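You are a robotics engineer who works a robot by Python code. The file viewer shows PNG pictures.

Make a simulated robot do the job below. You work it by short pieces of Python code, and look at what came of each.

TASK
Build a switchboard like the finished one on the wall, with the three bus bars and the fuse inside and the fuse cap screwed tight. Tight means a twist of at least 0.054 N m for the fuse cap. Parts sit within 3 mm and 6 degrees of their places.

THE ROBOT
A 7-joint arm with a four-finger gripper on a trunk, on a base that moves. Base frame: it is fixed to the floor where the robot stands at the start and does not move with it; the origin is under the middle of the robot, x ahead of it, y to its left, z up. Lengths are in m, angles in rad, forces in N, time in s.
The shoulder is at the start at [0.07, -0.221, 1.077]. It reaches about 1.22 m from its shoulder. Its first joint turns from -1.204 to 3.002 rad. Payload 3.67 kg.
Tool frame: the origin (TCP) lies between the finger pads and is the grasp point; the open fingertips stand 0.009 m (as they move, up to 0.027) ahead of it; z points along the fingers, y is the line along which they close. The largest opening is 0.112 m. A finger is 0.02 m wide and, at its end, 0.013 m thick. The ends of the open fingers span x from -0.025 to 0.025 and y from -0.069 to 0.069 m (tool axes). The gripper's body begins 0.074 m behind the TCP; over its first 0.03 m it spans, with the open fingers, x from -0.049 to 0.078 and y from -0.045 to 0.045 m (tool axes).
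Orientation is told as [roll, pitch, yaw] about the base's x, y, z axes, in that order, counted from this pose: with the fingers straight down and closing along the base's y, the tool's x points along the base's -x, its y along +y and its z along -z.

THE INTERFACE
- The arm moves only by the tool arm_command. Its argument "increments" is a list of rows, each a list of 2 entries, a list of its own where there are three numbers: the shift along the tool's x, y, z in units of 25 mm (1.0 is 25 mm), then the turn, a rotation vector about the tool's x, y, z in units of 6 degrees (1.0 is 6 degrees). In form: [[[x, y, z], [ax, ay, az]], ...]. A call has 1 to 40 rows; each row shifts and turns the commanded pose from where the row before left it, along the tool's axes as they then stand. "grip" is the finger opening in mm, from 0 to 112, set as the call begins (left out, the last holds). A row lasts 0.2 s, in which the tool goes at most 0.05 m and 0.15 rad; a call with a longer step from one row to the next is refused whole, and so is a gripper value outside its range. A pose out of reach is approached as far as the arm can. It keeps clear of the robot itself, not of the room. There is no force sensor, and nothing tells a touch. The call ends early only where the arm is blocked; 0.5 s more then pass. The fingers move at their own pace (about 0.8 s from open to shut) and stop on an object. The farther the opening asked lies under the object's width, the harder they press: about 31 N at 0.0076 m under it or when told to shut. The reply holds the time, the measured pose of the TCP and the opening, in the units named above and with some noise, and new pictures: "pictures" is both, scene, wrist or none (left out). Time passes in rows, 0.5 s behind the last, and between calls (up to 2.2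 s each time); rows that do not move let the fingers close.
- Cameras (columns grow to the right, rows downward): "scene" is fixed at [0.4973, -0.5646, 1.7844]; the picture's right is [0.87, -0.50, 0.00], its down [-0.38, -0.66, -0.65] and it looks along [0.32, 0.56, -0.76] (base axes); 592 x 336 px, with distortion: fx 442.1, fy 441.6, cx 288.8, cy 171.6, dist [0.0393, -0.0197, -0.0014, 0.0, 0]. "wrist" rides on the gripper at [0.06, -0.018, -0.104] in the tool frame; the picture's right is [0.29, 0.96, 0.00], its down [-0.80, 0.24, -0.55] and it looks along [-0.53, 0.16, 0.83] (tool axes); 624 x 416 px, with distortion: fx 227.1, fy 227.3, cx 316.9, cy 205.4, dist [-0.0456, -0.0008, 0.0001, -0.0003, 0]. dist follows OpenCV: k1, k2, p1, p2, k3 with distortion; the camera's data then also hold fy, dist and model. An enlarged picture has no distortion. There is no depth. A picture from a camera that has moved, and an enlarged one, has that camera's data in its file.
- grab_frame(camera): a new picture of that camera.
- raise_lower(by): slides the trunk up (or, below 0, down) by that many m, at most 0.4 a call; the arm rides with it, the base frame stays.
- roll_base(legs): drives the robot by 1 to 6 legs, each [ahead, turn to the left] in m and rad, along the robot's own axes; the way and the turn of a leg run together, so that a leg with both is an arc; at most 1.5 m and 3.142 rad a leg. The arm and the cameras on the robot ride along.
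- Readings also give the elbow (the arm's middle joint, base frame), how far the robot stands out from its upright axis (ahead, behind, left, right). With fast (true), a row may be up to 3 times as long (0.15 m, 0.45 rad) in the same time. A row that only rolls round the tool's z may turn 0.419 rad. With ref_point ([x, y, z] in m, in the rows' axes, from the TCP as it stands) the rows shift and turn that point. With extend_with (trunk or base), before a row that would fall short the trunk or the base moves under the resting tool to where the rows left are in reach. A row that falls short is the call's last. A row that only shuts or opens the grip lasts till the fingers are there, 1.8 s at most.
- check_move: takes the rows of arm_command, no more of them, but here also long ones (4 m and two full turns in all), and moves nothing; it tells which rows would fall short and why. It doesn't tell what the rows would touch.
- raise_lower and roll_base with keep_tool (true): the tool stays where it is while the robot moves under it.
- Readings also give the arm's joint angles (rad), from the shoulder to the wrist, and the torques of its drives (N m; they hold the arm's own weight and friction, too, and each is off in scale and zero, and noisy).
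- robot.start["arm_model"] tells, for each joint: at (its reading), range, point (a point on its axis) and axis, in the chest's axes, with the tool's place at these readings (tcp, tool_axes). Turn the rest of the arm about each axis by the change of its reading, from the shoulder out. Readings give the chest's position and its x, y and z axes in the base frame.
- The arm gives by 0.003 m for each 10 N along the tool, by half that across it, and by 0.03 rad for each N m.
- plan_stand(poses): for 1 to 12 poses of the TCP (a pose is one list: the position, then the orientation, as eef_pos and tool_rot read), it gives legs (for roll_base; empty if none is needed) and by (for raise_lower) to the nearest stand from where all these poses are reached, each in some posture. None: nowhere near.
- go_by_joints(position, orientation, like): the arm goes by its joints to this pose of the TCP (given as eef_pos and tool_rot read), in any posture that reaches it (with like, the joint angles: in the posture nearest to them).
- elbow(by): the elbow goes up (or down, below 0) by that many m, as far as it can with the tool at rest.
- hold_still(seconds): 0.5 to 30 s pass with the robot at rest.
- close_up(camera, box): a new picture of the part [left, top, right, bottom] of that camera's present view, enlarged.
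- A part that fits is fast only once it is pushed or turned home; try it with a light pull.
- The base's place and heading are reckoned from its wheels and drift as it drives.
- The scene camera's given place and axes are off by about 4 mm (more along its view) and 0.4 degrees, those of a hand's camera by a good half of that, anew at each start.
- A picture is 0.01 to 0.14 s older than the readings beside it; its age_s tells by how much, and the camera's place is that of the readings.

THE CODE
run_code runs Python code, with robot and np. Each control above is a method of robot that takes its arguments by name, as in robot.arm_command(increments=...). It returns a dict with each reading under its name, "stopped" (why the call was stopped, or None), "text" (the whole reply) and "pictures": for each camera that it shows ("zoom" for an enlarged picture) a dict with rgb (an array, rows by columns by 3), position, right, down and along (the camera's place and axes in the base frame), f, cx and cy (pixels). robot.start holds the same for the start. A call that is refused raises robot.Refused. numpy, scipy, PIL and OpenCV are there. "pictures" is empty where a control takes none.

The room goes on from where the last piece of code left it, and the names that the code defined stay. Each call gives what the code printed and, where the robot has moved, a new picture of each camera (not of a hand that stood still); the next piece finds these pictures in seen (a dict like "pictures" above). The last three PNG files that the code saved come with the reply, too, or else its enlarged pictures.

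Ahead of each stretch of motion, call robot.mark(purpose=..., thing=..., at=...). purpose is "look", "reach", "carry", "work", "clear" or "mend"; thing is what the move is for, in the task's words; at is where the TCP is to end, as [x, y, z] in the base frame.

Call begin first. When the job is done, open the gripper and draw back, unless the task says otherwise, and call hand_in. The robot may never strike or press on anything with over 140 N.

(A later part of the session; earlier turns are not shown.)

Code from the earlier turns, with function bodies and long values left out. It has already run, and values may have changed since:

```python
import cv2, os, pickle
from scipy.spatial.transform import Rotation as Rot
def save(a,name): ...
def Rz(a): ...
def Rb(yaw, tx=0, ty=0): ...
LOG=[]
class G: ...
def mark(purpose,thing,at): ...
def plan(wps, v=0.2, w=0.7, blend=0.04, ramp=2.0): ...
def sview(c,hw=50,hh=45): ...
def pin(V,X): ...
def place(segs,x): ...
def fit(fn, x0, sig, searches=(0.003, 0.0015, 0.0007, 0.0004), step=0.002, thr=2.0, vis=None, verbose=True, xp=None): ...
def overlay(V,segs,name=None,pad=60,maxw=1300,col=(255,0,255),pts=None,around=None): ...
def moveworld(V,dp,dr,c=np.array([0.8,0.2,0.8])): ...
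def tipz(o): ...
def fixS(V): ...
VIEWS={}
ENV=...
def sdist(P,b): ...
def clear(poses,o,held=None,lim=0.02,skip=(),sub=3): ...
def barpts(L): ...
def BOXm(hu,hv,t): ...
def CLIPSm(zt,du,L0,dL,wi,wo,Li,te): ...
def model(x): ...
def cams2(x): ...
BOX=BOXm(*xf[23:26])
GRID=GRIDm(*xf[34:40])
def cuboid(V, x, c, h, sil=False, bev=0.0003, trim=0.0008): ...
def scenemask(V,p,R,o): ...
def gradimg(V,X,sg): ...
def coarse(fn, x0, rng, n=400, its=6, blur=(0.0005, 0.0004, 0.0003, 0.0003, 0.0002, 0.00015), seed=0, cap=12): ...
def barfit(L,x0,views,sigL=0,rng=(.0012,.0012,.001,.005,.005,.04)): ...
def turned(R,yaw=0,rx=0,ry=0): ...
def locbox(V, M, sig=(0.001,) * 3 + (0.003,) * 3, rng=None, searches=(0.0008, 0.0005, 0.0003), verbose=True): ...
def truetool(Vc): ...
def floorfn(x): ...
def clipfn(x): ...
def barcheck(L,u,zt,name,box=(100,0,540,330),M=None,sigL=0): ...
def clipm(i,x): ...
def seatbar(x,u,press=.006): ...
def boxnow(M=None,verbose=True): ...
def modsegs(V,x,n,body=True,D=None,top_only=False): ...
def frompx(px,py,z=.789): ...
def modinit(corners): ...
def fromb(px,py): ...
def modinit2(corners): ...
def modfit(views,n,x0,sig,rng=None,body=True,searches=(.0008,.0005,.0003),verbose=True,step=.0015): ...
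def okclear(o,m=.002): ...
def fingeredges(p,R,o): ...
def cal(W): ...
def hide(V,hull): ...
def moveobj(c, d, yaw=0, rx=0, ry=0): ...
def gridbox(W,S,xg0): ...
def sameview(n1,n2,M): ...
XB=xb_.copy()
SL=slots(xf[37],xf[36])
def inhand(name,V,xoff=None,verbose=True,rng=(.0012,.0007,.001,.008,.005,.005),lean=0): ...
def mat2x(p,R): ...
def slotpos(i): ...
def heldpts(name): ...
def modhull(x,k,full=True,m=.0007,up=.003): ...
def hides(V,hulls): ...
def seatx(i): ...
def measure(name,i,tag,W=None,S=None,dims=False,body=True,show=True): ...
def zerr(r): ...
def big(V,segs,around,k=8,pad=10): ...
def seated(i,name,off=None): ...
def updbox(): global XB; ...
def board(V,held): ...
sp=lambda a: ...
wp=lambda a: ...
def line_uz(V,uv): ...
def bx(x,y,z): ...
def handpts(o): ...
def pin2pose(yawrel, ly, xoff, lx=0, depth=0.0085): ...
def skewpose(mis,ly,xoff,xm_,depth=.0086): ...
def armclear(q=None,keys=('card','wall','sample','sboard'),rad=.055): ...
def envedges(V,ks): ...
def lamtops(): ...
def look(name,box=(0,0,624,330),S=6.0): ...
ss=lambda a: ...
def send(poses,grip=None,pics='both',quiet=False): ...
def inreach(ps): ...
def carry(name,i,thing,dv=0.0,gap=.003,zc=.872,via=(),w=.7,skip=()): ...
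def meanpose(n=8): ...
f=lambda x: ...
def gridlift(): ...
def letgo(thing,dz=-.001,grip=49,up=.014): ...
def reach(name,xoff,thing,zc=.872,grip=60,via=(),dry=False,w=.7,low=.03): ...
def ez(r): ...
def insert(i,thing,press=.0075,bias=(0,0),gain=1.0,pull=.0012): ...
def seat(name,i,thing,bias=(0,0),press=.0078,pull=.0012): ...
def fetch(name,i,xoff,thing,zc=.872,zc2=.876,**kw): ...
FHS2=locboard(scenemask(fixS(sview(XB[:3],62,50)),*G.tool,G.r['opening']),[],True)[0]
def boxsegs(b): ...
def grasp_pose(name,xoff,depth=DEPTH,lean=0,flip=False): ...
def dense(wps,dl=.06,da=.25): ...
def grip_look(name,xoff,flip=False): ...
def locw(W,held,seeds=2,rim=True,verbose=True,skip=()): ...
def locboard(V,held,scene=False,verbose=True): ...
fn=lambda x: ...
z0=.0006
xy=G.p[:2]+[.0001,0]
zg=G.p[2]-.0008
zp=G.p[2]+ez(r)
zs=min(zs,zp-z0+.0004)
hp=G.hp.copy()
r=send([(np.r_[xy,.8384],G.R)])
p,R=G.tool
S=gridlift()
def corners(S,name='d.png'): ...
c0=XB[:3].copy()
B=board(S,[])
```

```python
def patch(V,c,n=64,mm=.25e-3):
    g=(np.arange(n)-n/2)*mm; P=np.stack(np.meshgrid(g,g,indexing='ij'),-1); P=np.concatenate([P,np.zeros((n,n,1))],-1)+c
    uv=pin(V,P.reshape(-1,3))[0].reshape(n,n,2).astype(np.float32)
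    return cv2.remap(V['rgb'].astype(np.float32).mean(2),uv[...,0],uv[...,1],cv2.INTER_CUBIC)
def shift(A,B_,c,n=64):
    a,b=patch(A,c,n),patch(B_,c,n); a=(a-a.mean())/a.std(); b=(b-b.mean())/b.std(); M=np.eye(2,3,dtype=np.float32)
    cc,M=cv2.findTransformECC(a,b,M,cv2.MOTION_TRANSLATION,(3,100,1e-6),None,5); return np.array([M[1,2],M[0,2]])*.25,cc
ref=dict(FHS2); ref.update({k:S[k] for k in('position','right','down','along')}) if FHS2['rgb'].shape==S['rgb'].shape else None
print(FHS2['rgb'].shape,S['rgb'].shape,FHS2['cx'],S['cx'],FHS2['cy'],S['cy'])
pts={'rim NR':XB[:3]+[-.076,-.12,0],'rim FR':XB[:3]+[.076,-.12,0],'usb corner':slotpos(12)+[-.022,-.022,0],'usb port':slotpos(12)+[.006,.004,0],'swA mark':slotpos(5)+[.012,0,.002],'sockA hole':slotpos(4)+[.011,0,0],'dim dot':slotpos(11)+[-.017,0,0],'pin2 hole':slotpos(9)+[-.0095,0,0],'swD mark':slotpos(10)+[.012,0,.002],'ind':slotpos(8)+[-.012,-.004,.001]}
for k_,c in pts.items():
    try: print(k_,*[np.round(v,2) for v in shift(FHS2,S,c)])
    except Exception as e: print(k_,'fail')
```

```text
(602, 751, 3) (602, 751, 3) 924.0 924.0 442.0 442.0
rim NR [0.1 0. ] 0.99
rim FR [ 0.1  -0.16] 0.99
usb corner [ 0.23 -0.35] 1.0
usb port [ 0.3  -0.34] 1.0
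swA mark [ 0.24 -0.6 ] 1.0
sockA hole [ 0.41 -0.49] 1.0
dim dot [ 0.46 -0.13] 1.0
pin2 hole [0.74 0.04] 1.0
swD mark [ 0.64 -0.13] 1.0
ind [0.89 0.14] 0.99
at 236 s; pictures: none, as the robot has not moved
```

```python
def pairshift(A,B_,pts,n=90):
    out={}
    for k_,c in pts.items():
        uv=pin(A,c[None])[0][0]; x,y=uv.astype(int); H_,W_=A['rgb'].shape[:2]
        ox,oy=int(round(B_['cx']-A['cx'])),int(round(B_['cy']-A['cy']))
        if not(n<x<W_-n and n<y<H_-n and n<x+ox<B_['rgb'].shape[1]-n and n<y+oy<B_['rgb'].shape[0]-n): continue
        a=A['rgb'][y-n:y+n,x-n:x+n].astype(np.float32).mean(2); b=B_['rgb'][y+oy-n:y+oy+n,x+ox-n:x+ox+n].astype(np.float32).mean(2)
        a=(a-a.mean())/a.std(); b=(b-b.mean())/b.std()
        try:
            cc,M=cv2.findTransformECC(a,b,np.eye(2,3,dtype=np.float32),cv2.MOTION_TRANSLATION,(3,200,1e-6),None,9)
            dz=pin(A,(c-[0,0,.001])[None])[0][0]-uv
            print('  ',k_,'px',np.round(M[:,2],1),'1mm down =',np.round(dz,1),round(cc,2))
        except Exception as e: print('  ',k_,'fail')
for a,b in(('grid_in','grid_pull'),('swA_press','swA_pull'),('swA_press2','swA_pull2')):
    print(a,b,VIEWS[a]['rgb'].shape,VIEWS[b]['rgb'].shape)
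    P={}
    for su in(-1,1):
        for sv in(-1,1): P['rim%+d%+d'%(su,sv)]=XB[:3]+[su*.076,sv*.121,0]
    for j in range(13):
        for su in(-1,1): P['win%d%+d'%(j,su)]=place([[(SL[j][0]+su*.0205,SL[j][1]+.0095*SL[j][2],0)]],XB)[0,0]
    P={k:v for k,v in P.items() if k.startswith('rim') or k[3:-2] in('0','2','4','6','9','11')}
    pairshift(VIEWS[a],VIEWS[b],P)
```

```text
grid_in grid_pull (2504, 4788, 3) (2504, 4788, 3)
   rim-1+1 px [-0.   0.3] 1mm down = [-7.6 -7.6] 1.0
   rim+1-1 px [ 0.4 -0.6] 1mm down = [ 3.7 -5.6] 1.0
   rim+1+1 px [0. 0.] 1mm down = [-0.9 -5.5] 1.0
   win0-1 px [-0.2 -0.2] 1mm down = [-1.6 -6.4] 1.0
   win0+1 px [ 0. -0.] 1mm down = [-0.8 -5.9] 1.0
   win2-1 px [ 0. -0.] 1mm down = [ 0.1 -6.4] 1.0
   win2+1 px [ 0.1 -0.3] 1mm down = [ 0.4 -5.9] 1.0
   win4-1 px [0.1 0. ] 1mm down = [ 2.2 -6.3] 0.99
   win4+1 px [-0.   0.2] 1mm down = [ 1.9 -5.9] 0.93
   win6-1 px [-0.4  0.1] 1mm down = [-4.5 -7.4] 0.95
   win6+1 px [-0.3  0. ] 1mm down = [-2.3 -6.8] 1.0
   win9-1 px [0.2 0.1] 1mm down = [-1.5 -7. ] 1.0
   win9+1 px [0. 0.] 1mm down = [-0.3 -6.7] 1.0
   win11-1 px [-0.  -0.2] 1mm down = [ 1.3 -6.5] 0.99
   win11+1 px [ 0.  -0.1] 1mm down = [ 1.5 -6.6] 1.0
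swA_press swA_pull (1965, 2764, 3) (1965, 2764, 3)
   rim-1-1 px [ 5.8 -5.5] 1mm down = [ 5.7 -4.4] 0.99
   rim+1-1 px [-0.1 -0.7] 1mm down = [-1.  -5.2] 1.0
   win4-1 px [-0.4 -0.9] 1mm down = [ 0.7 -1.9] 0.99
   win4+1 px [-3.4 -1. ] 1mm down = [-2.  -2.7] 0.98
   win11-1 px [12.1  5.6] 1mm down = [7.5 2.7] 1.0
   win11+1 px [3.5 3.1] 1mm down = [2.7 0.9] 0.98
swA_press2 swA_pull2 (1965, 2764, 3) (1965, 2764, 3)
   rim-1-1 px [ 0.6 -0.3] 1mm down = [ 5.7 -4.2] 0.99
   rim+1-1 px [-0.2  0.1] 1mm down = [-0.9 -5.1] 0.98
   win4-1 px [ 0.4 -0.3] 1mm down = [ 0.8 -1.7] 0.99
   win4+1 px [-0.1 -0.4] 1mm down = [-1.9 -2.5] 0.97
   win11-1 px [3.2 1. ] 1mm down = [7.3 2.7] 1.0
   win11+1 px [1.5 0.6] 1mm down = [2.7 1. ] 0.98
at 236 s; pictures: none, as the robot has not moved
```

```python
for a,b in(('grid_hb','grid_hb2'),('grid_hb2','grid_in')):
    print(a,b); A,B_=VIEWS[a],VIEWS[b]
    P={}
    for su in(-1,1):
        for sv in(-1,1): P['rim%+d%+d'%(su,sv)]=XB[:3]+[su*.076,sv*.121,0]
    P['jig']=XB[:3]+[0,.13,-.024]
    pairshift(A,B_,P,n=170)
def relpose(A,B_,zplane):
    # camera shift between two pictures from the box rim alone
    e=place(BOX[:4],XB); out=[]
    for V in(A,B_):
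        cc_=V['position']+V['along']*.1
        x=coarse(lambda x:[(V,(e-cc_-x[:3])@Rot.from_rotvec(x[3:6]).as_matrix()+cc_)],np.zeros(6),[.0012]*3+[.002]*3,n=800)
        f=lambda x:[(moveworld(V,x[:3],x[3:6],cc_),e)]
        x=fit(f,x,[.002]*3+[.002]*3,searches=(.0005,.0003),step=.0015,xp=np.zeros(6)); out.append(truetool(f(x)[0][0])[0])
    return out
print(np.round(np.array(relpose(VIEWS['grid_hb'],VIEWS['grid_hb2'],0))*1000,2),np.round(np.array(relpose(VIEWS['grid_in'],VIEWS['grid_pull'],0))*1000,2))
```

```text
grid_hb grid_hb2
   rim-1+1 px [29.6 21.8] 1mm down = [-7.  -6.8] 0.94
   rim+1-1 px [-2.9 -0.4] 1mm down = [ 3.5 -5.2] 0.78
   rim+1+1 px [2.1 6.7] 1mm down = [-0.9 -5.3] 0.98
   jig px [-0.2  0.8] 1mm down = [-2.2 -5.3] 0.93
grid_hb2 grid_in
   rim-1+1 px [22.3 43.9] 1mm down = [-7.2 -7. ] 0.94
   rim+1-1 px [11.7 13.1] 1mm down = [ 3.6 -5.4] 0.57
   rim+1+1 px [-0.7 -0.3] 1mm down = [-0.9 -5.4] 0.91
   jig px [-0.   0.6] 1mm down = [-2.2 -5.4] 0.48
  n [57] med px [0.33]
  n [283] med px [0.94]
  n [361] med px [0.16]
  n [361] med px [0.16]
[[763.18 192.62 842.5 ]
 [762.02 192.68 833.45]] [[760.26 192.23 832.01]
 [760.24 192.26 832.02]]
at 236 s; pictures: none, as the robot has not moved
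```

```python
np.set_printoptions(threshold=2000)
print(np.round(GRID[:4].reshape(4,6)*1e3,1)); print(np.round(BOX[:4].reshape(4,6)*1e3,1))
hu,hv=np.abs(BOX[:4,:,0]).max(),np.abs(BOX[:4,:,1]).max()
def strip(V,side_,c,half=.008):
    t=np.arange(-.008,.003,.00005); s=np.linspace(c-half,c+half,60)
    if side_ in'NF': sg_=-1 if side_=='N' else 1; P=np.stack([sg_*(hu+t)[None]+0*s[:,None],s[:,None]+0*t[None],0*t[None]+0*s[:,None]],-1)
    else: sg_=1 if side_=='L' else -1; P=np.stack([s[:,None]+0*t[None],sg_*(hv+t)[None]+0*s[:,None],0*t[None]+0*s[:,None]],-1)
    P=P@Rz(XB[3]).T+XB[:3]; uv,d=pin(V,P.reshape(-1,3)); uv=uv.reshape(60,-1,2).astype(np.float32)
    if d.min()<.03: return np.zeros((60,len(t),3),np.uint8)
    return cv2.remap(V['rgb'].astype(np.uint8),uv[...,0],uv[...,1],cv2.INTER_LINEAR)
rowsim=[]
for nm in['grid_pull','swA_h','swA_pull2','sockA_h','sockA_in','swB_h','swB_in','sockB_h','sockB_in','pin2_h','pin2_in','swD_h','swD_in','dim_h','dim_in','usb_h','ind_h','ind_in','swC_h','swC_in','fh_h','fh_in','red_h','red_in']:
    V=VIEWS[nm]; vc=V['position'][1]-XB[1]
    im=np.hstack([strip(V,'N',np.clip(vc-.01,-.1,.1)),strip(V,'F',np.clip(vc-.03,-.1,.1)),strip(V,'L',0),strip(V,'L',.045)])[10:50].copy()
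    im=np.pad(im,((0,2),(110,0),(0,0))); cv2.putText(im,nm,(2,25),0,.55,(255,255,255),1); rowsim.append(im)
save(np.vstack(rowsim),'d.png')
```

```text
Traceback (most recent call last):
  File "code142", line 2, in <module>
    print(np.round(GRID[:4].reshape(4,6)*1e3,1)); print(np.round(BOX[:4].reshape(4,6)*1e3,1))
                   ^^^^^^^^^^^^^^^^
AttributeError: 'list' object has no attribute 'reshape'
at 236 s; pictures: none, as the robot has not moved
```

```python
G4=np.array(GRID[:4]); B4=np.array(BOX[:4]); print(np.round(G4.reshape(4,6)*1e3,1)); print(np.round(B4.reshape(4,6)*1e3,1))
hu,hv=np.abs(B4[...,0]).max(),np.abs(B4[...,1]).max()
def strip(V,side_,c,half=.008):
    t=np.arange(-.008,.003,.00005); s=np.linspace(c-half,c+half,60)
    if side_ in'NF': sg_=-1 if side_=='N' else 1; P=np.stack([sg_*(hu+t)[None]+0*s[:,None],s[:,None]+0*t[None],0*t[None]+0*s[:,None]],-1)
    else: sg_=1 if side_=='L' else -1; P=np.stack([s[:,None]+0*t[None],sg_*(hv+t)[None]+0*s[:,None],0*t[None]+0*s[:,None]],-1)
    P=P@Rz(XB[3]).T+XB[:3]; uv,d=pin(V,P.reshape(-1,3)); uv=uv.reshape(60,-1,2).astype(np.float32)
    if d.min()<.03: return np.zeros((60,len(t),3),np.uint8)
    return cv2.remap(V['rgb'].astype(np.uint8),uv[...,0],uv[...,1],cv2.INTER_LINEAR)
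rowsim=[]
for nm in['grid_pull','swA_h','swA_pull2','sockA_h','sockA_in','swB_h','swB_in','sockB_h','sockB_in','pin2_h','pin2_in','swD_h','swD_in','dim_h','dim_in','usb_h','ind_h','ind_in','swC_h','swC_in','fh_h','fh_in','red_h','red_in']:
    V=VIEWS[nm]; vc=V['position'][1]-XB[1]
    im=np.hstack([strip(V,'N',np.clip(vc-.01,-.1,.1)),strip(V,'F',np.clip(vc-.03,-.1,.1)),strip(V,'L',0),strip(V,'L',.045)])[10:50].copy()
    im=np.pad(im,((0,2),(110,0),(0,0))); cv2.putText(im,nm,(2,25),0,.55,(255,255,255),1); rowsim.append(im)
save(np.vstack(rowsim),'d.png')
```

```text
[[ -71.2 -115.2    0.   -71.2  115.2    0. ]
 [  71.2 -115.2    0.    71.2  115.2    0. ]
 [ -70.4 -116.     0.    70.4 -116.     0. ]
 [ -70.4  116.     0.    70.4  116.     0. ]]
[[ -74.6 -119.     0.   -74.6  119.     0. ]
 [  74.6 -119.     0.    74.6  119.     0. ]
 [ -73.8 -119.8    0.    73.8 -119.8    0. ]
 [ -73.8  119.8    0.    73.8  119.8    0. ]]
at 236 s; pictures: d.png
```

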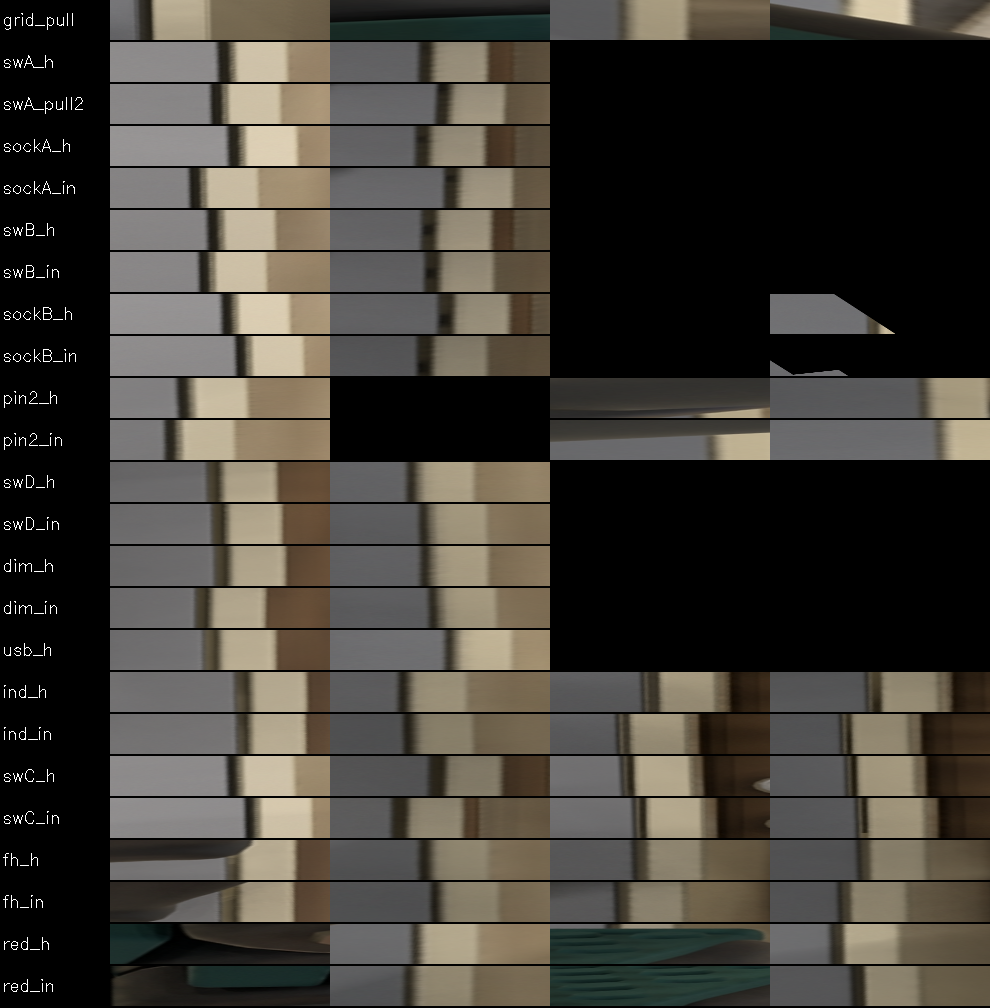

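```python
def gapw(im):
    a=im.astype(float).mean(0); g=a.mean(1); yl=a[:,0]+a[:,1]-2*a[:,2]
    if g.max()<5: return None
    i=np.argmin(g[20:170])+20; grey=np.median(g[max(i-35,0):i-16]); cream=np.median(g[i+20:i+45]); lo=g[i]
    j=i
    while j>0 and g[j]<(grey+lo)/2: j-=1
    a0=j+(g[j]-(grey+lo)/2)/(g[j]-g[j+1]+1e-9)
    dg=np.gradient(g); k=i+np.argmax(dg[i:i+25]); w=dg[k-3:k+4].clip(0); a1=(np.arange(k-3,k+4)*w).sum()/w.sum()
    return round((a1-a0)*.05,2)
for nm in['swA_h','swA_press2','swA_pull2','sockA_h','sockA_in','swB_h','swB_in','sockB_h','sockB_in','pin2_h','pin2_in','swD_h','swD_in','dim_h','dim_in','usb_h','usb_in','ind_h','ind_in','swC_h','swC_in','fh_h','fh_in','red_h','red_in','sockC_h','sockC_mid','sockC_re','sockC_in']:
    V=VIEWS[nm]; vc=V['position'][1]-XB[1]; sg_=-1 if nm.startswith('sockC') else 1; o=[]
    for a in(('N',np.clip(vc-.01*sg_,-.1,.1)),('F',np.clip(vc-.03*sg_,-.1,.1)),('L',0),('L',.045)):
        try: o.append(gapw(strip(V,*a,half=.004)))
        except Exception: o.append(None)
    print(nm,[None if v is None else float(v) for v in o])
```

```text
swA_h [0.88, 0.69, None, None]
swA_press2 [0.57, 0.68, None, None]
swA_pull2 [0.57, 0.65, None, None]
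sockA_h [0.88, 0.72, None, None]
sockA_in [0.55, 0.69, None, None]
swB_h [0.85, 0.8, None, None]
swB_in [0.52, 0.83, None, None]
code144:8: RuntimeWarning: invalid value encountered in scalar divide
  dg=np.gradient(g); k=i+np.argmax(dg[i:i+25]); w=dg[k-3:k+4].clip(0); a1=(np.arange(k-3,k+4)*w).sum()/w.sum()
sockB_h [0.55, 0.83, None, nan]
sockB_in [0.5, 0.83, None, nan]
pin2_h [0.57, None, 2.33, 0.49]
pin2_in [0.55, None, 0.49, 0.47]
swD_h [0.69, 0.5, None, None]
swD_in [0.83, 0.48, None, None]
dim_h [0.81, 0.52, None, None]
dim_in [0.83, 0.46, None, None]
usb_h [0.8, 0.49, None, None]
usb_in [0.72, 0.31, None, None]
ind_h [0.78, 0.57, 0.61, 0.49]
ind_in [0.63, 0.57, 1.53, 0.73]
swC_h [0.52, 0.89, 0.99, 0.8]
swC_in [0.47, 0.86, 1.72, 0.77]
fh_h [0.76, 0.63, 0.84, 0.72]
fh_in [1.42, 0.49, 0.79, 0.71]
red_h [1.33, 0.46, 1.43, 0.74]
red_in [1.05, 0.54, 1.27, 0.74]
sockC_h [1.08, 0.59, 0.64, 1.25]
sockC_mid [1.06, 0.58, 0.63, 1.45]
sockC_re [1.14, 0.53, 0.6, 0.72]
sockC_in [0.82, 0.34, 0.48, 0.57]
at 236 s; pictures: none, as the robot has not moved
```

```python
mark('mend','grid',np.r_[xy,.8364])
r=send([(np.r_[xy,z],G.R) for z in(.8355,.8315,.828)],pics='wrist'); Sp=gridlift()
r=send([(np.r_[xy,z],G.R) for z in(.833,.8375)]); Sq=gridlift()
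for k_,c in pts.items():
    try: print(k_,np.round(shift(FHS2,Sp,c)[0],2),np.round(shift(FHS2,Sq,c)[0],2))
    except Exception as e: print(k_,'fail')
x=measure('sockC',0,'sockC_in',body=False); p,R=G.tool; print('by hand',(p+R@hp-slotpos(0))[2]*1000+.4); corners(Sq)
```

```text
t 236.5 stop None p [817.9 278.9 838.9] err [ 0.5  1.5 10.9] rot err [-0.01 -0.21  0.08] open 44.4
  q [ 2.46  0.03  0.22  1.99 -0.34 -0.51 -0.55] tau [30.84 -0.92  0.64 -4.22  0.21  0.1  -0.14] chest z 1.0781
  by cam: err [ 0.3  -0.09  8.19] rot [-0.16 -0.47  0.06]
apparent lift {'rim': np.float64(0.02), 'gridwin': np.float64(-0.61), 'tops': np.float64(0.89)}
t 237.4 stop None p [815.8 278.2 837.2] err [-1.7  0.7 -0.3] rot err [-0.01 -0.27  0.14] open 44.4
  q [ 2.47  0.03  0.22  1.99 -0.34 -0.51 -0.55] tau [ 44.7    1.61   2.42 -10.55   0.25  -0.18   0.02] chest z 1.0772
  by cam: err [-0.58  0.85  0.35] rot [-0.05 -0.32  0.11]
apparent lift {'rim': np.float64(-0.05), 'gridwin': np.float64(-0.96), 'tops': np.float64(-0.49)}
rim NR [ 0.13 -0.05] [ 0.08 -0.06]
rim FR [ 0.11 -0.33] [ 0.07 -0.37]
usb corner [ 0.22 -0.5 ] [-0.14 -0.69]
usb port [ 0.26 -0.59] [-0.15 -0.68]
swA mark [ 0.22 -0.83] [-0.15 -0.69]
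sockA hole [ 0.33 -0.85] [-0.14 -0.7 ]
dim dot [ 0.4 -0.5] [-0.15 -0.68]
pin2 hole [ 0.6  -0.58] [-0.12 -0.7 ]
swD mark [ 0.52 -0.64] [-0.13 -0.7 ]
ind [ 0.74 -0.6 ] [-0.03 -0.71]
locw [-0.25  0.76 -0.99  1.16  0.01  1.08] 430 509 0.55
locw [-0.25  0.76 -0.99  1.15  0.02  1.07] 435 509 0.55
scene cam shift [0.06 0.41 0.  ] [0.   0.   0.04] n [202, 244] med [0.28, 0.43]
  n [167, 107] med px [0.35, 0.46]
tool-cmd [-1.64  1.03 -0.63] [ 0.01 -0.32  0.18] in hand [ 6.72 -0.15 22.84]
top-slot [-0.07 -0.23 -0.3 ] foot [ -0.06  -0.28 -18.3 ] yaw,rx,ry [-0.02 -0.1  -0.01]
by hand 0.0671058069892535
at 237 s; pictures: scene, wrist, a.png, d.png
```

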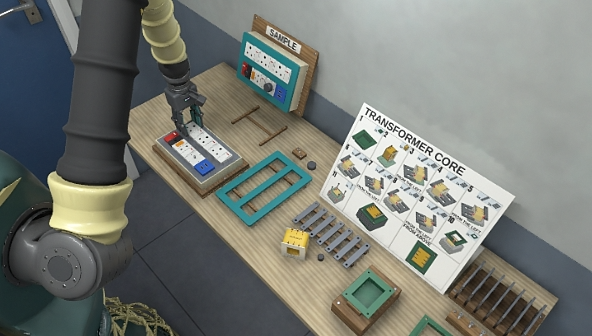

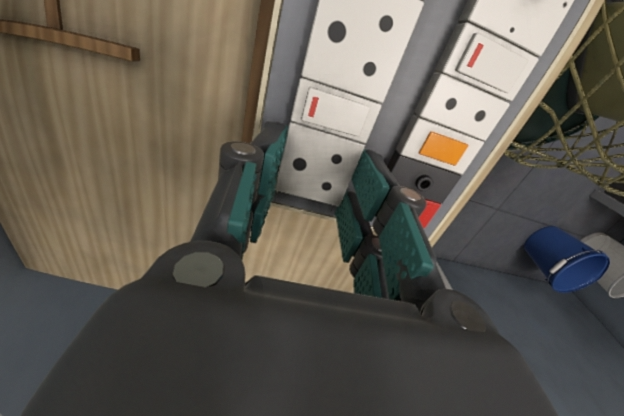

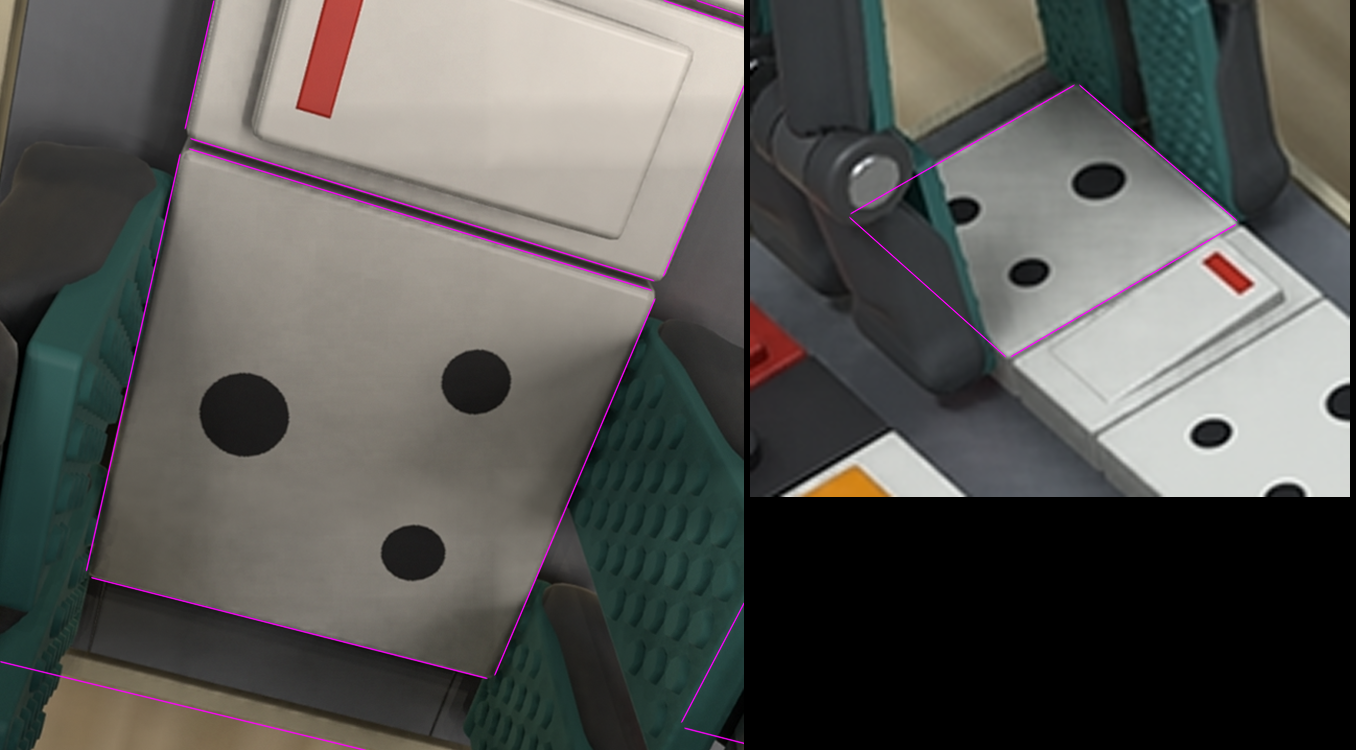

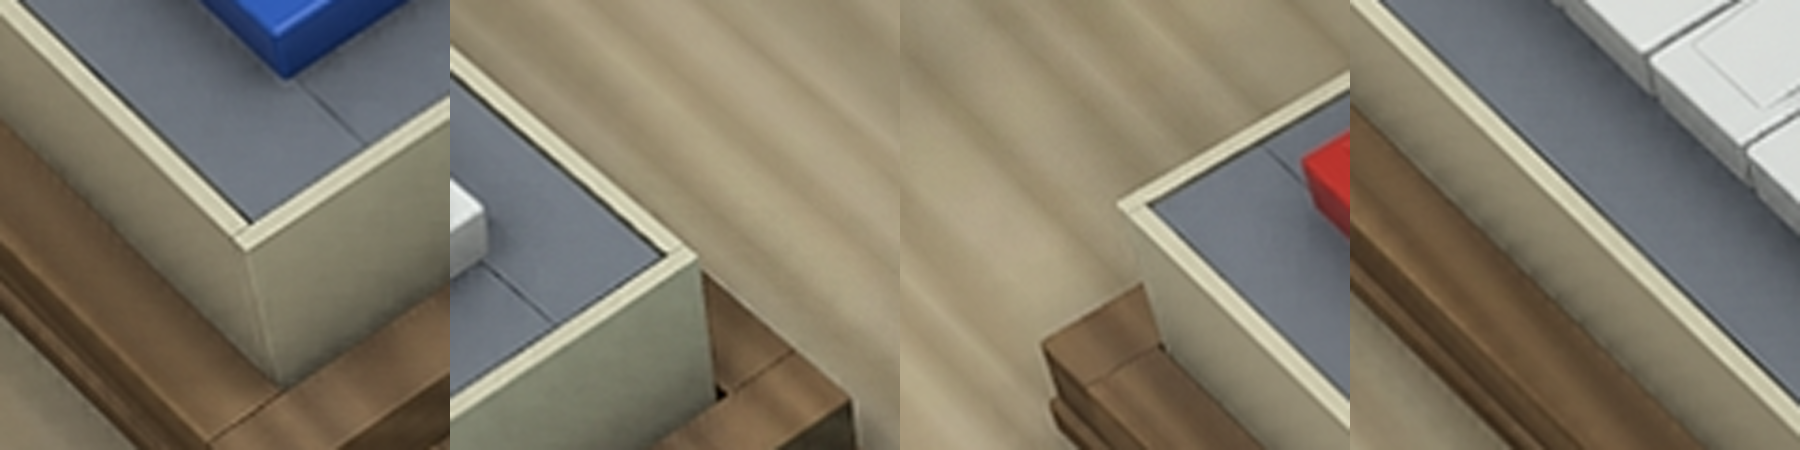

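```python
def rimrel(W):
    W1,_=locw(W,[modhull(np.r_[slotpos(0),XB[3]],2,False,.003)],rim=False,seeds=1,verbose=False); e=place(BOX[:4],XB); out=[]
    for j,ax in((0,0),(1,0),(3,1)):
        dd=np.zeros(3); dd[ax]=1
        x=fit(lambda x:[(W1,e[j:j+1]+dd*x[0])],np.zeros(1),[.003],searches=(.0012,.0006,.0003),step=.001,verbose=False)
        m=e[j].mean(0); slope=(m[ax]-W1['position'][ax])/(W1['position'][2]-m[2]); out.append((round(float(x[0]*1000),2),round(float(slope),2),len(fit.rs[0])))
    return out
for nm in('sockC_h','sockC_mid','sockC_re','sockC_in'): print(nm,rimrel(VIEWS[nm]))
ims=[]
for nm in('sockC_re','sockC_in'):
    V=VIEWS[nm]; vc=V['position'][1]-XB[1]
    ims.append(np.hstack([strip(V,'N',vc+.0),strip(V,'F',vc+.03),strip(V,'L',.035)]))
save(cv2.resize(np.vstack(ims),None,fx=2,fy=2),'d.png')
```

```text
sockC_h [(0.26, -0.77, 110), (-0.15, 0.18, 67), (-0.32, 0.79, 7)]
sockC_mid [(0.49, -0.87, 91), (0.17, 0.18, 62), (-0.23, 0.87, 60)]
sockC_re [(0.27, -0.91, 83), (-0.35, 0.19, 57), (-0.64, 0.71, 53)]
sockC_in [(0.77, -0.91, 86), (0.12, 0.19, 61), (-0.35, 0.71, 47)]
at 237 s; pictures: d.png
```

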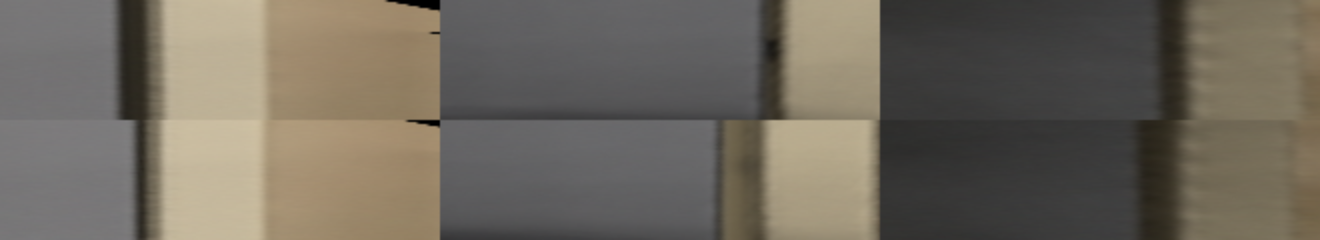

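```python
def blobs(V,P,r=.0045):
    out=[]
    for c in P:
        n=120; mm=2*r/n; a=patch(V,c,n,mm)
        for _ in range(2):
            lo,hi=np.percentile(a,3),np.percentile(a,80); w=np.clip((hi-a)/(hi-lo),0,1); w=np.clip((w-.3)/.4,0,1)
            nl,lab=cv2.connectedComponents((w>0).astype(np.uint8)); sz=[(lab==k).sum()*(np.hypot(*(np.argwhere(lab==k).mean(0)-n/2))<40) for k in range(1,nl)]; w=w*(lab==1+np.argmax(sz))
            ij=np.indices((n,n)); c=c+np.r_[((ij*w).sum((1,2))/w.sum()-n/2)*mm,0]; a=patch(V,c,n,mm)
        out.append(np.r_[c[:2],np.sqrt(w.sum()/np.pi)*mm])
    return np.array(out)
def holes(j): return [slotpos(j)+d for d in([.0105,0,-.0004],[-.0075,.0085,-.0004],[-.0075,-.0085,-.0004])]
res={}
for nm in('sockC_mid','sockC_re','sockC_in'):
    W1,_=locw(VIEWS[nm],[modhull(np.r_[slotpos(0),XB[3]],2,False,.003)],rim=False,seeds=1,verbose=False)
    if nm=='sockC_mid': continue
    A=blobs(W1,holes(2),.0055); Bq=blobs(W1,holes(0),.0055); res[nm]=(A,Bq)
    per=lambda Q:sum(np.linalg.norm(Q[i,:2]-Q[i-1,:2]) for i in range(3))
    hcam=W1['position'][2]-slotpos(0)[2]
    print(nm,'perimeters',per(A)*1000,per(Bq)*1000,'height diff mm',(per(Bq)/per(A)-1)*hcam*1000,'centre diff',(Bq.mean(0)-A.mean(0))[:2]*1000,'radii',A[:,2]*1000,Bq[:,2]*1000)
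for i in range(23,31): print(i,np.round(LOG[i][0],3),np.round(np.degrees(Rot.from_matrix(LOG[i][1]@Rb(0).T).as_rotvec()),1),LOG[i][2]['opening'])
```

```text
sockC_re perimeters 63.21440085297346 63.09058644065449 height diff mm -0.24692630012542668 centre diff [ 0.8524 67.3526] radii [4.2356 3.2104 3.2096] [4.2261 3.1956 3.216 ]
sockC_in perimeters 63.182700350492965 63.11092243952638 height diff mm -0.1430035939783735 centre diff [ 0.5201 67.4362] radii [4.2338 3.209  3.2088] [4.2288 3.1937 3.2235]
23 [0.985 0.177 0.814] [ -0.  -19.   -0.2] 0.0314
24 [0.991 0.177 0.799] [ -0. -19.  -0.] 0.0314
25 [0.991 0.177 0.799] [ -0. -19.  -0.] 0.0256
26 [0.761 0.193 0.841] [ -0.1 -19.   -0.7] 0.0256
27 [0.762 0.193 0.836] [  0.  -19.3  -0.4] 0.0256
28 [0.762 0.194 0.825] [ -0.2 -19.3  -0.5] 0.0256
29 [0.762 0.194 0.832] [ -0.2 -19.3  -0.5] 0.0256
30 [0.762 0.194 0.831] [ -0.2 -19.3  -0.5] 0.0307
at 237 s; pictures: none, as the robot has not moved
```

```python
def snap():
    return scenemask(fixS(sview(XB[:3],62,50)),G.p,G.R,G.r['opening'])
pts['rim NL']=XB[:3]+[-.074,.119,0]
def cmp_(A,B_,keys=('rim NR','rim FR','rim NL','usb port','swA mark','pin2 hole','ind')):
    for k_ in keys:
        try: s,c=shift(A,B_,pts[k_]); print('  ',k_,np.round(s,2),round(c,2))
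        except Exception as e: print('  ',k_,'fail')
xy=xy+[.0009,.0006]; mark('mend','grid',np.r_[xy,.8368])
r=send([(np.r_[xy,.837],G.R)],pics='wrist'); S1=snap(); cmp_(Sq,S1)
```

```text
t 237.9 stop None p [816.5 279.7 835.7] err [-1.9  1.6 -1.3] rot err [-0.01 -0.27  0.03] open 44.4
  q [ 2.46  0.03  0.22  1.99 -0.34 -0.52 -0.55] tau [ 45.65   0.85   2.4  -10.44   0.17   0.65  -0.01] chest z 1.0774
  by cam: err [-1.04 -0.45  0.31] rot [-0.09 -0.31 -0.07]
   rim NR [0.05 0.02] 0.99
   rim FR [0.03 0.03] 0.99
   rim NL [0.08 0.09] 0.97
   usb port [0.46 0.43] 1.0
   swA mark [0.4  0.18] 1.0
   pin2 hole [0.8  0.48] 1.0
   ind [0.82 0.52] 1.0
at 238 s; pictures: scene, wrist, 2893_zoom.png, 2894_zoom.png, 2895_zoom.png
```

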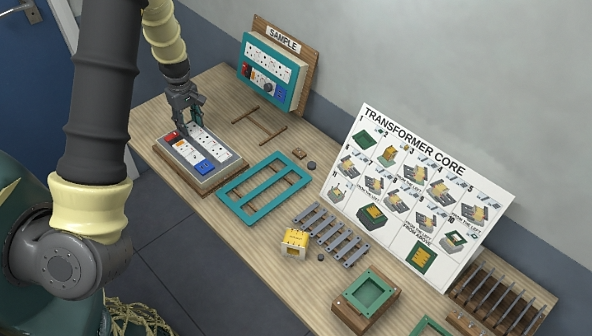

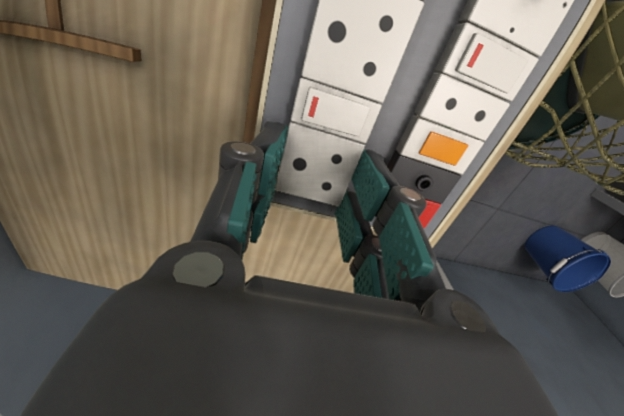

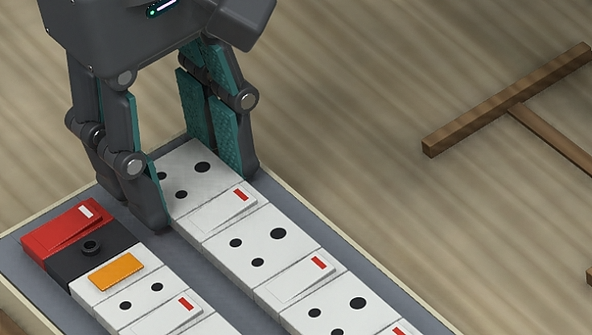

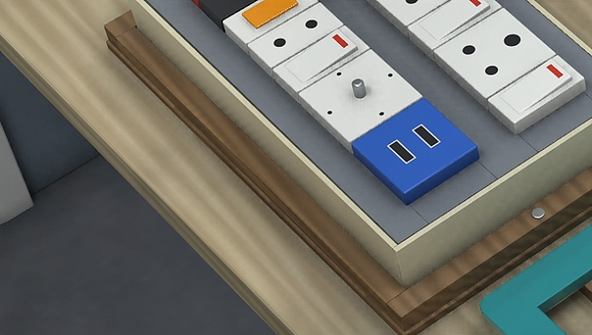

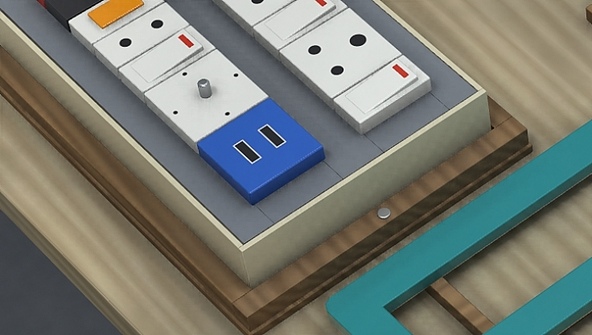

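```python
seated(0,'sockC',off=np.zeros(4))
xy=xy+[-.0005,.0001]; R1=turned(G.R,yaw=.003)
mark('mend','grid',np.r_[xy,.8368]); send([(np.r_[xy,.8366],R1)],pics='none',quiet=True); S2=snap(); cmp_(FHS2,S2)
xy2=(slotpos(2)[:2]-slotpos(0)[:2])+xy+[0,-.0065]; zt=XB[2]+tipz(.05)+.0018-.0007
mark('mend','grid',np.r_[xy2,zt])
ps=[(G.p,G.R)]+plan([(np.r_[xy2,.838],R1,.12),(np.r_[xy2,zt+.001],R1,.03),(np.r_[xy2,zt-.0135],R1,.025)],blend=[.002,0,0])
o=clear(ps[1:-5],.05,lim=.006,skip=('seat0',))
r=send(ps,grip=50); print('press lag',ez(r)*1000); S3=snap(); cmp_(S2,S3)
save(overlay(S3,np.zeros((1,2,3))+slotpos(2),around=np.array([slotpos(2)]*2),pad=150,maxw=900),'d.png')
```

```text
rim NR [ 0.13 -0.03] 1.0
   rim FR [ 0.09 -0.33] 0.99
   rim NL [ 0.65 -0.11] 0.95
   usb port [0.3  0.02] 1.0
   swA mark [ 0.27 -0.13] 1.0
   pin2 hole [0.52 0.04] 1.0
   ind [0.69 0.06] 0.99
clearance {'hand:box': (4.0, 0), 'hand:seat1': (1.2, 1), 'hand:seat2': (2.3, 2), 'hand:seat9': (5.8, 3), 'hand:seat3': (2.6, 3)} of 4
t 240.8 stop None p [817.  204.6 831.6] err [-0.4  0.3 13.4] rot err [ 0.33 -0.21 -0.15] open 51.3
  q [ 2.5   0.1   0.13  2.1  -0.39 -0.44 -0.59] tau [21.06 -4.25 -0.14 -1.41  0.02  0.83  0.02] chest z 1.0784
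  by cam: err [-1.34 -1.38 13.78] rot [ 0.21 -0.25 -0.02]
press lag 13.59920141900195
   rim NR [-0.03 -0.03] 1.0
   rim FR [ 0.   -0.04] 0.99
   rim NL [-0.02  0.03] 0.99
   usb port [-0.14 -0.13] 1.0
   swA mark [-0.16 -0.14] 1.0
   pin2 hole [-0.15 -0.13] 1.0
   ind [-0.18 -0.11] 1.0
at 241 s; pictures: scene, wrist, d.png
```

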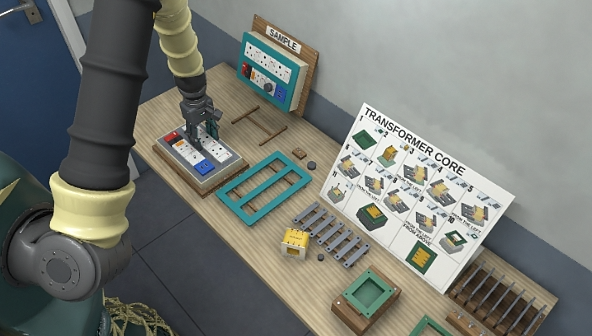

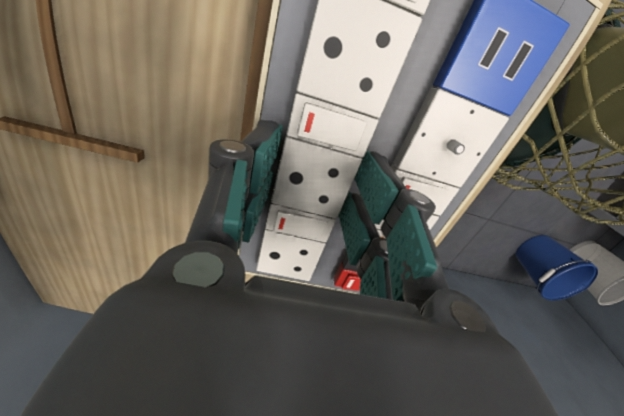

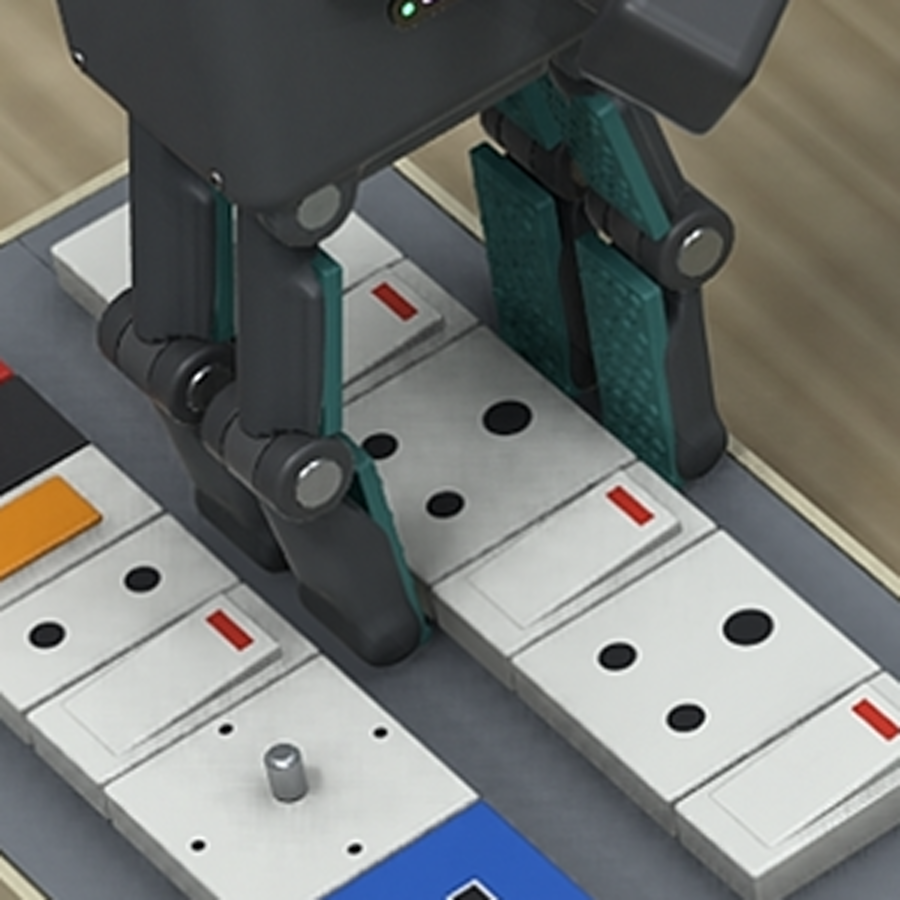

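```python
r=send([(np.r_[xy2,z],G.R) for z in(.826,.8345)],pics='none',quiet=True); S4=snap(); print('released'); cmp_(S3,S4)
r=send([(G.p,G.R)],grip=0,pics='none'); S5=snap(); print('gripped'); cmp_(S4,S5)
r=send([(np.r_[xy2+[-.0005,-.0007],.8353],G.R)],pics='wrist'); S6=snap(); print('nudged'); cmp_(S5,S6); corners(S6)
```

```text
released
   rim NR [-0.    0.03] 1.0
   rim FR [0.   0.06] 1.0
   rim NL [-0.    0.04] 1.0
   usb port [-0.    0.02] 1.0
   swA mark [0.02 0.06] 1.0
   pin2 hole [0.   0.03] 1.0
   ind [-0.    0.02] 1.0
t 242.6 stop None p [816.7 204.7 835.3] err [-0.7  0.3  0.8] rot err [ 0.05 -0.1  -0.2 ] open 44.6
  q [ 2.51  0.1   0.14  2.1  -0.39 -0.45 -0.59] tau [42.75 -2.49  1.97 -7.81 -0.01  0.2  -0.01] chest z 1.0774
gripped
   rim NR [ 0.11 -0.07] 1.0
   rim FR [ 0.1  -0.07] 0.99
   rim NL [ 0.11 -0.05] 0.99
   usb port [ 0.11 -0.06] 1.0
   swA mark [ 0.11 -0.07] 1.0
   pin2 hole [ 0.11 -0.05] 1.0
   ind [ 0.15 -0.05] 1.0
t 243.7 stop None p [816.6 205.2 836. ] err [-0.3  1.6  0.7] rot err [ 0.05 -0.21 -0.2 ] open 44.6
  q [ 2.51  0.1   0.13  2.1  -0.39 -0.45 -0.59] tau [43.04 -2.19  1.35 -8.65 -0.03 -0.71 -0.06] chest z 1.0774
  by cam: err [-0.44 -0.7   0.63] rot [-0.01 -0.24 -0.13]
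nudged
   rim NR [-0.23 -0.81] 1.0
   rim FR [-0.21 -0.83] 0.99
   rim NL [-0.15 -0.81] 0.99
   usb port [-0.23 -0.81] 1.0
   swA mark [-0.23 -0.84] 1.0
   pin2 hole [-0.2  -0.81] 1.0
   ind [-0.25 -0.79] 1.0
at 244 s; pictures: scene, wrist, d.png
```

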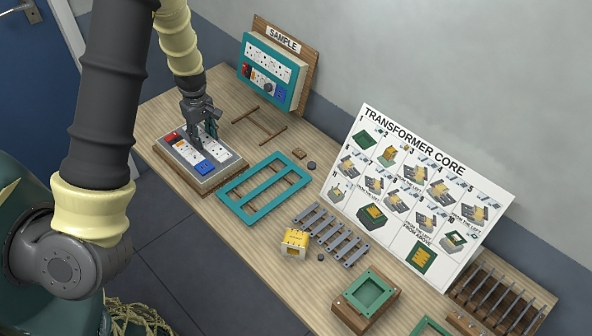

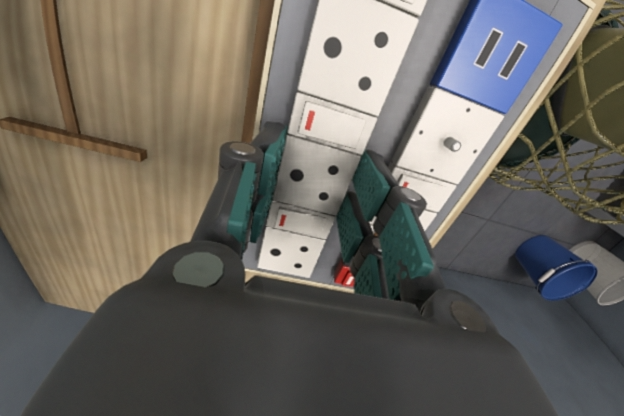

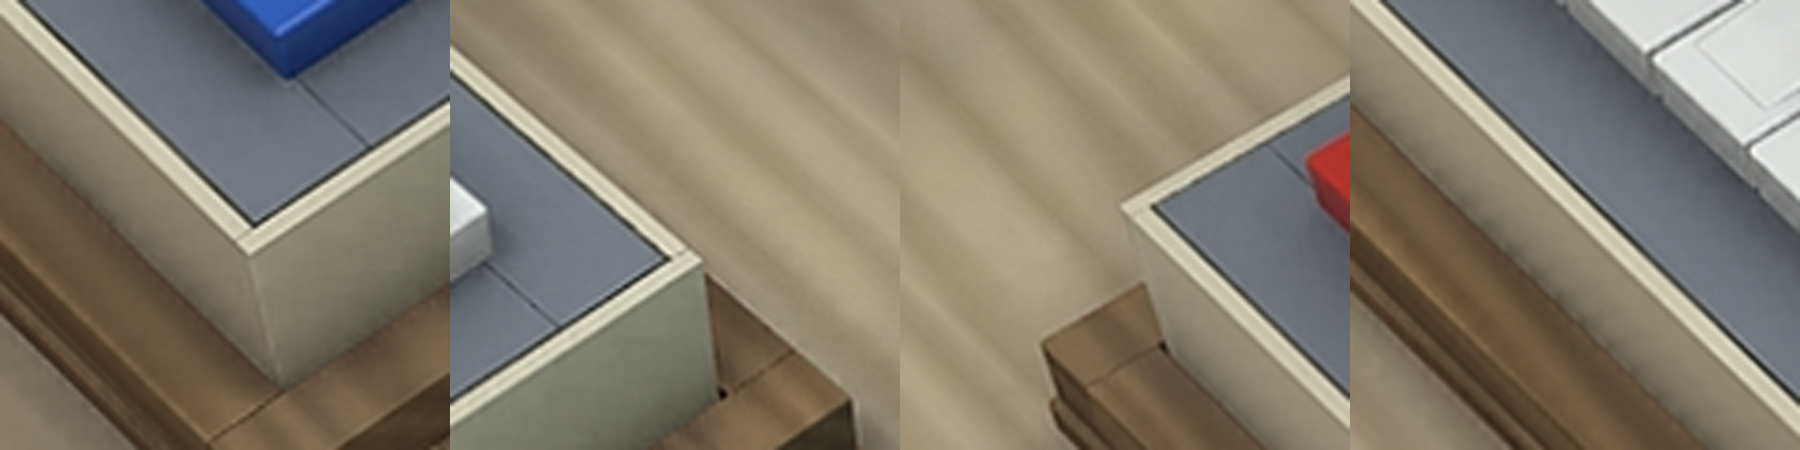

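```python
for a,b in(('blk_in2','blk_pull'),('grn_in','grn_pull')):
    A,B_=VIEWS[a],VIEWS[b]; print(a,b,A['rgb'].shape,B_['rgb'].shape,np.round(A['position'],4))
    P={}
    for su in(-1,1):
        for sv in(-1,1): P['rim%+d%+d'%(su,sv)]=XB[:3]+[su*.074,sv*.119,0]
    for du in(-.035,0,.035):
        for dv in(-.055,.055): P['hold%+.3f%+.3f'%(du,dv)]=XB[:3]+[du,dv,-.03]
    pairshift(A,B_,P)
V=VIEWS['red_pull']; print(V['rgb'].shape)
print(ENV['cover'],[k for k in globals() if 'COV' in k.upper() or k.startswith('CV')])
S=fixS(sview(np.array([.848,-.034,.775]),72,58)); save(overlay(S,boxsegs(ENV['cover']),maxw=1400,pad=50),'d.png')
```

```text
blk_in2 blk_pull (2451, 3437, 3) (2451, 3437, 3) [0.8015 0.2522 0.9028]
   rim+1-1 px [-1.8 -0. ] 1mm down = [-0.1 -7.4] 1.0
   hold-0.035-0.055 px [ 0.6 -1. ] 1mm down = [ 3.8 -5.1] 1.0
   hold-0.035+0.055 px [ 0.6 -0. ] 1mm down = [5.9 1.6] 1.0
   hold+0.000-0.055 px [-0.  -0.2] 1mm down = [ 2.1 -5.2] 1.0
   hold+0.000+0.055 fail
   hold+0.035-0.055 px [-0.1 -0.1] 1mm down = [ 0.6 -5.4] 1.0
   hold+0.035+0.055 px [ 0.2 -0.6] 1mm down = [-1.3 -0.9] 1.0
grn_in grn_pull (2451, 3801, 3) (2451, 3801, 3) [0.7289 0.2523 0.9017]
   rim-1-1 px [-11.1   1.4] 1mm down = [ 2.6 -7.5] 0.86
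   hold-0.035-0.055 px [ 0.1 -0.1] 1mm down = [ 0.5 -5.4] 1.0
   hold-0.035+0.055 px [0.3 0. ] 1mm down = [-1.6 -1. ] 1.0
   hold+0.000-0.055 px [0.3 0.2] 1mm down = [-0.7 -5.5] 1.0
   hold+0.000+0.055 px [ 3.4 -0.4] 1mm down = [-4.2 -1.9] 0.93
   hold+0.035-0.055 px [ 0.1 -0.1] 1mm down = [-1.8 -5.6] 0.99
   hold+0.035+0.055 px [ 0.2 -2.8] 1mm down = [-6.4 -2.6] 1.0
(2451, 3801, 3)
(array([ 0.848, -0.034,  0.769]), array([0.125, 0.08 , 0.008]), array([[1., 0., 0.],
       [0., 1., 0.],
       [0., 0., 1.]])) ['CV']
at 244 s; pictures: d.png
```

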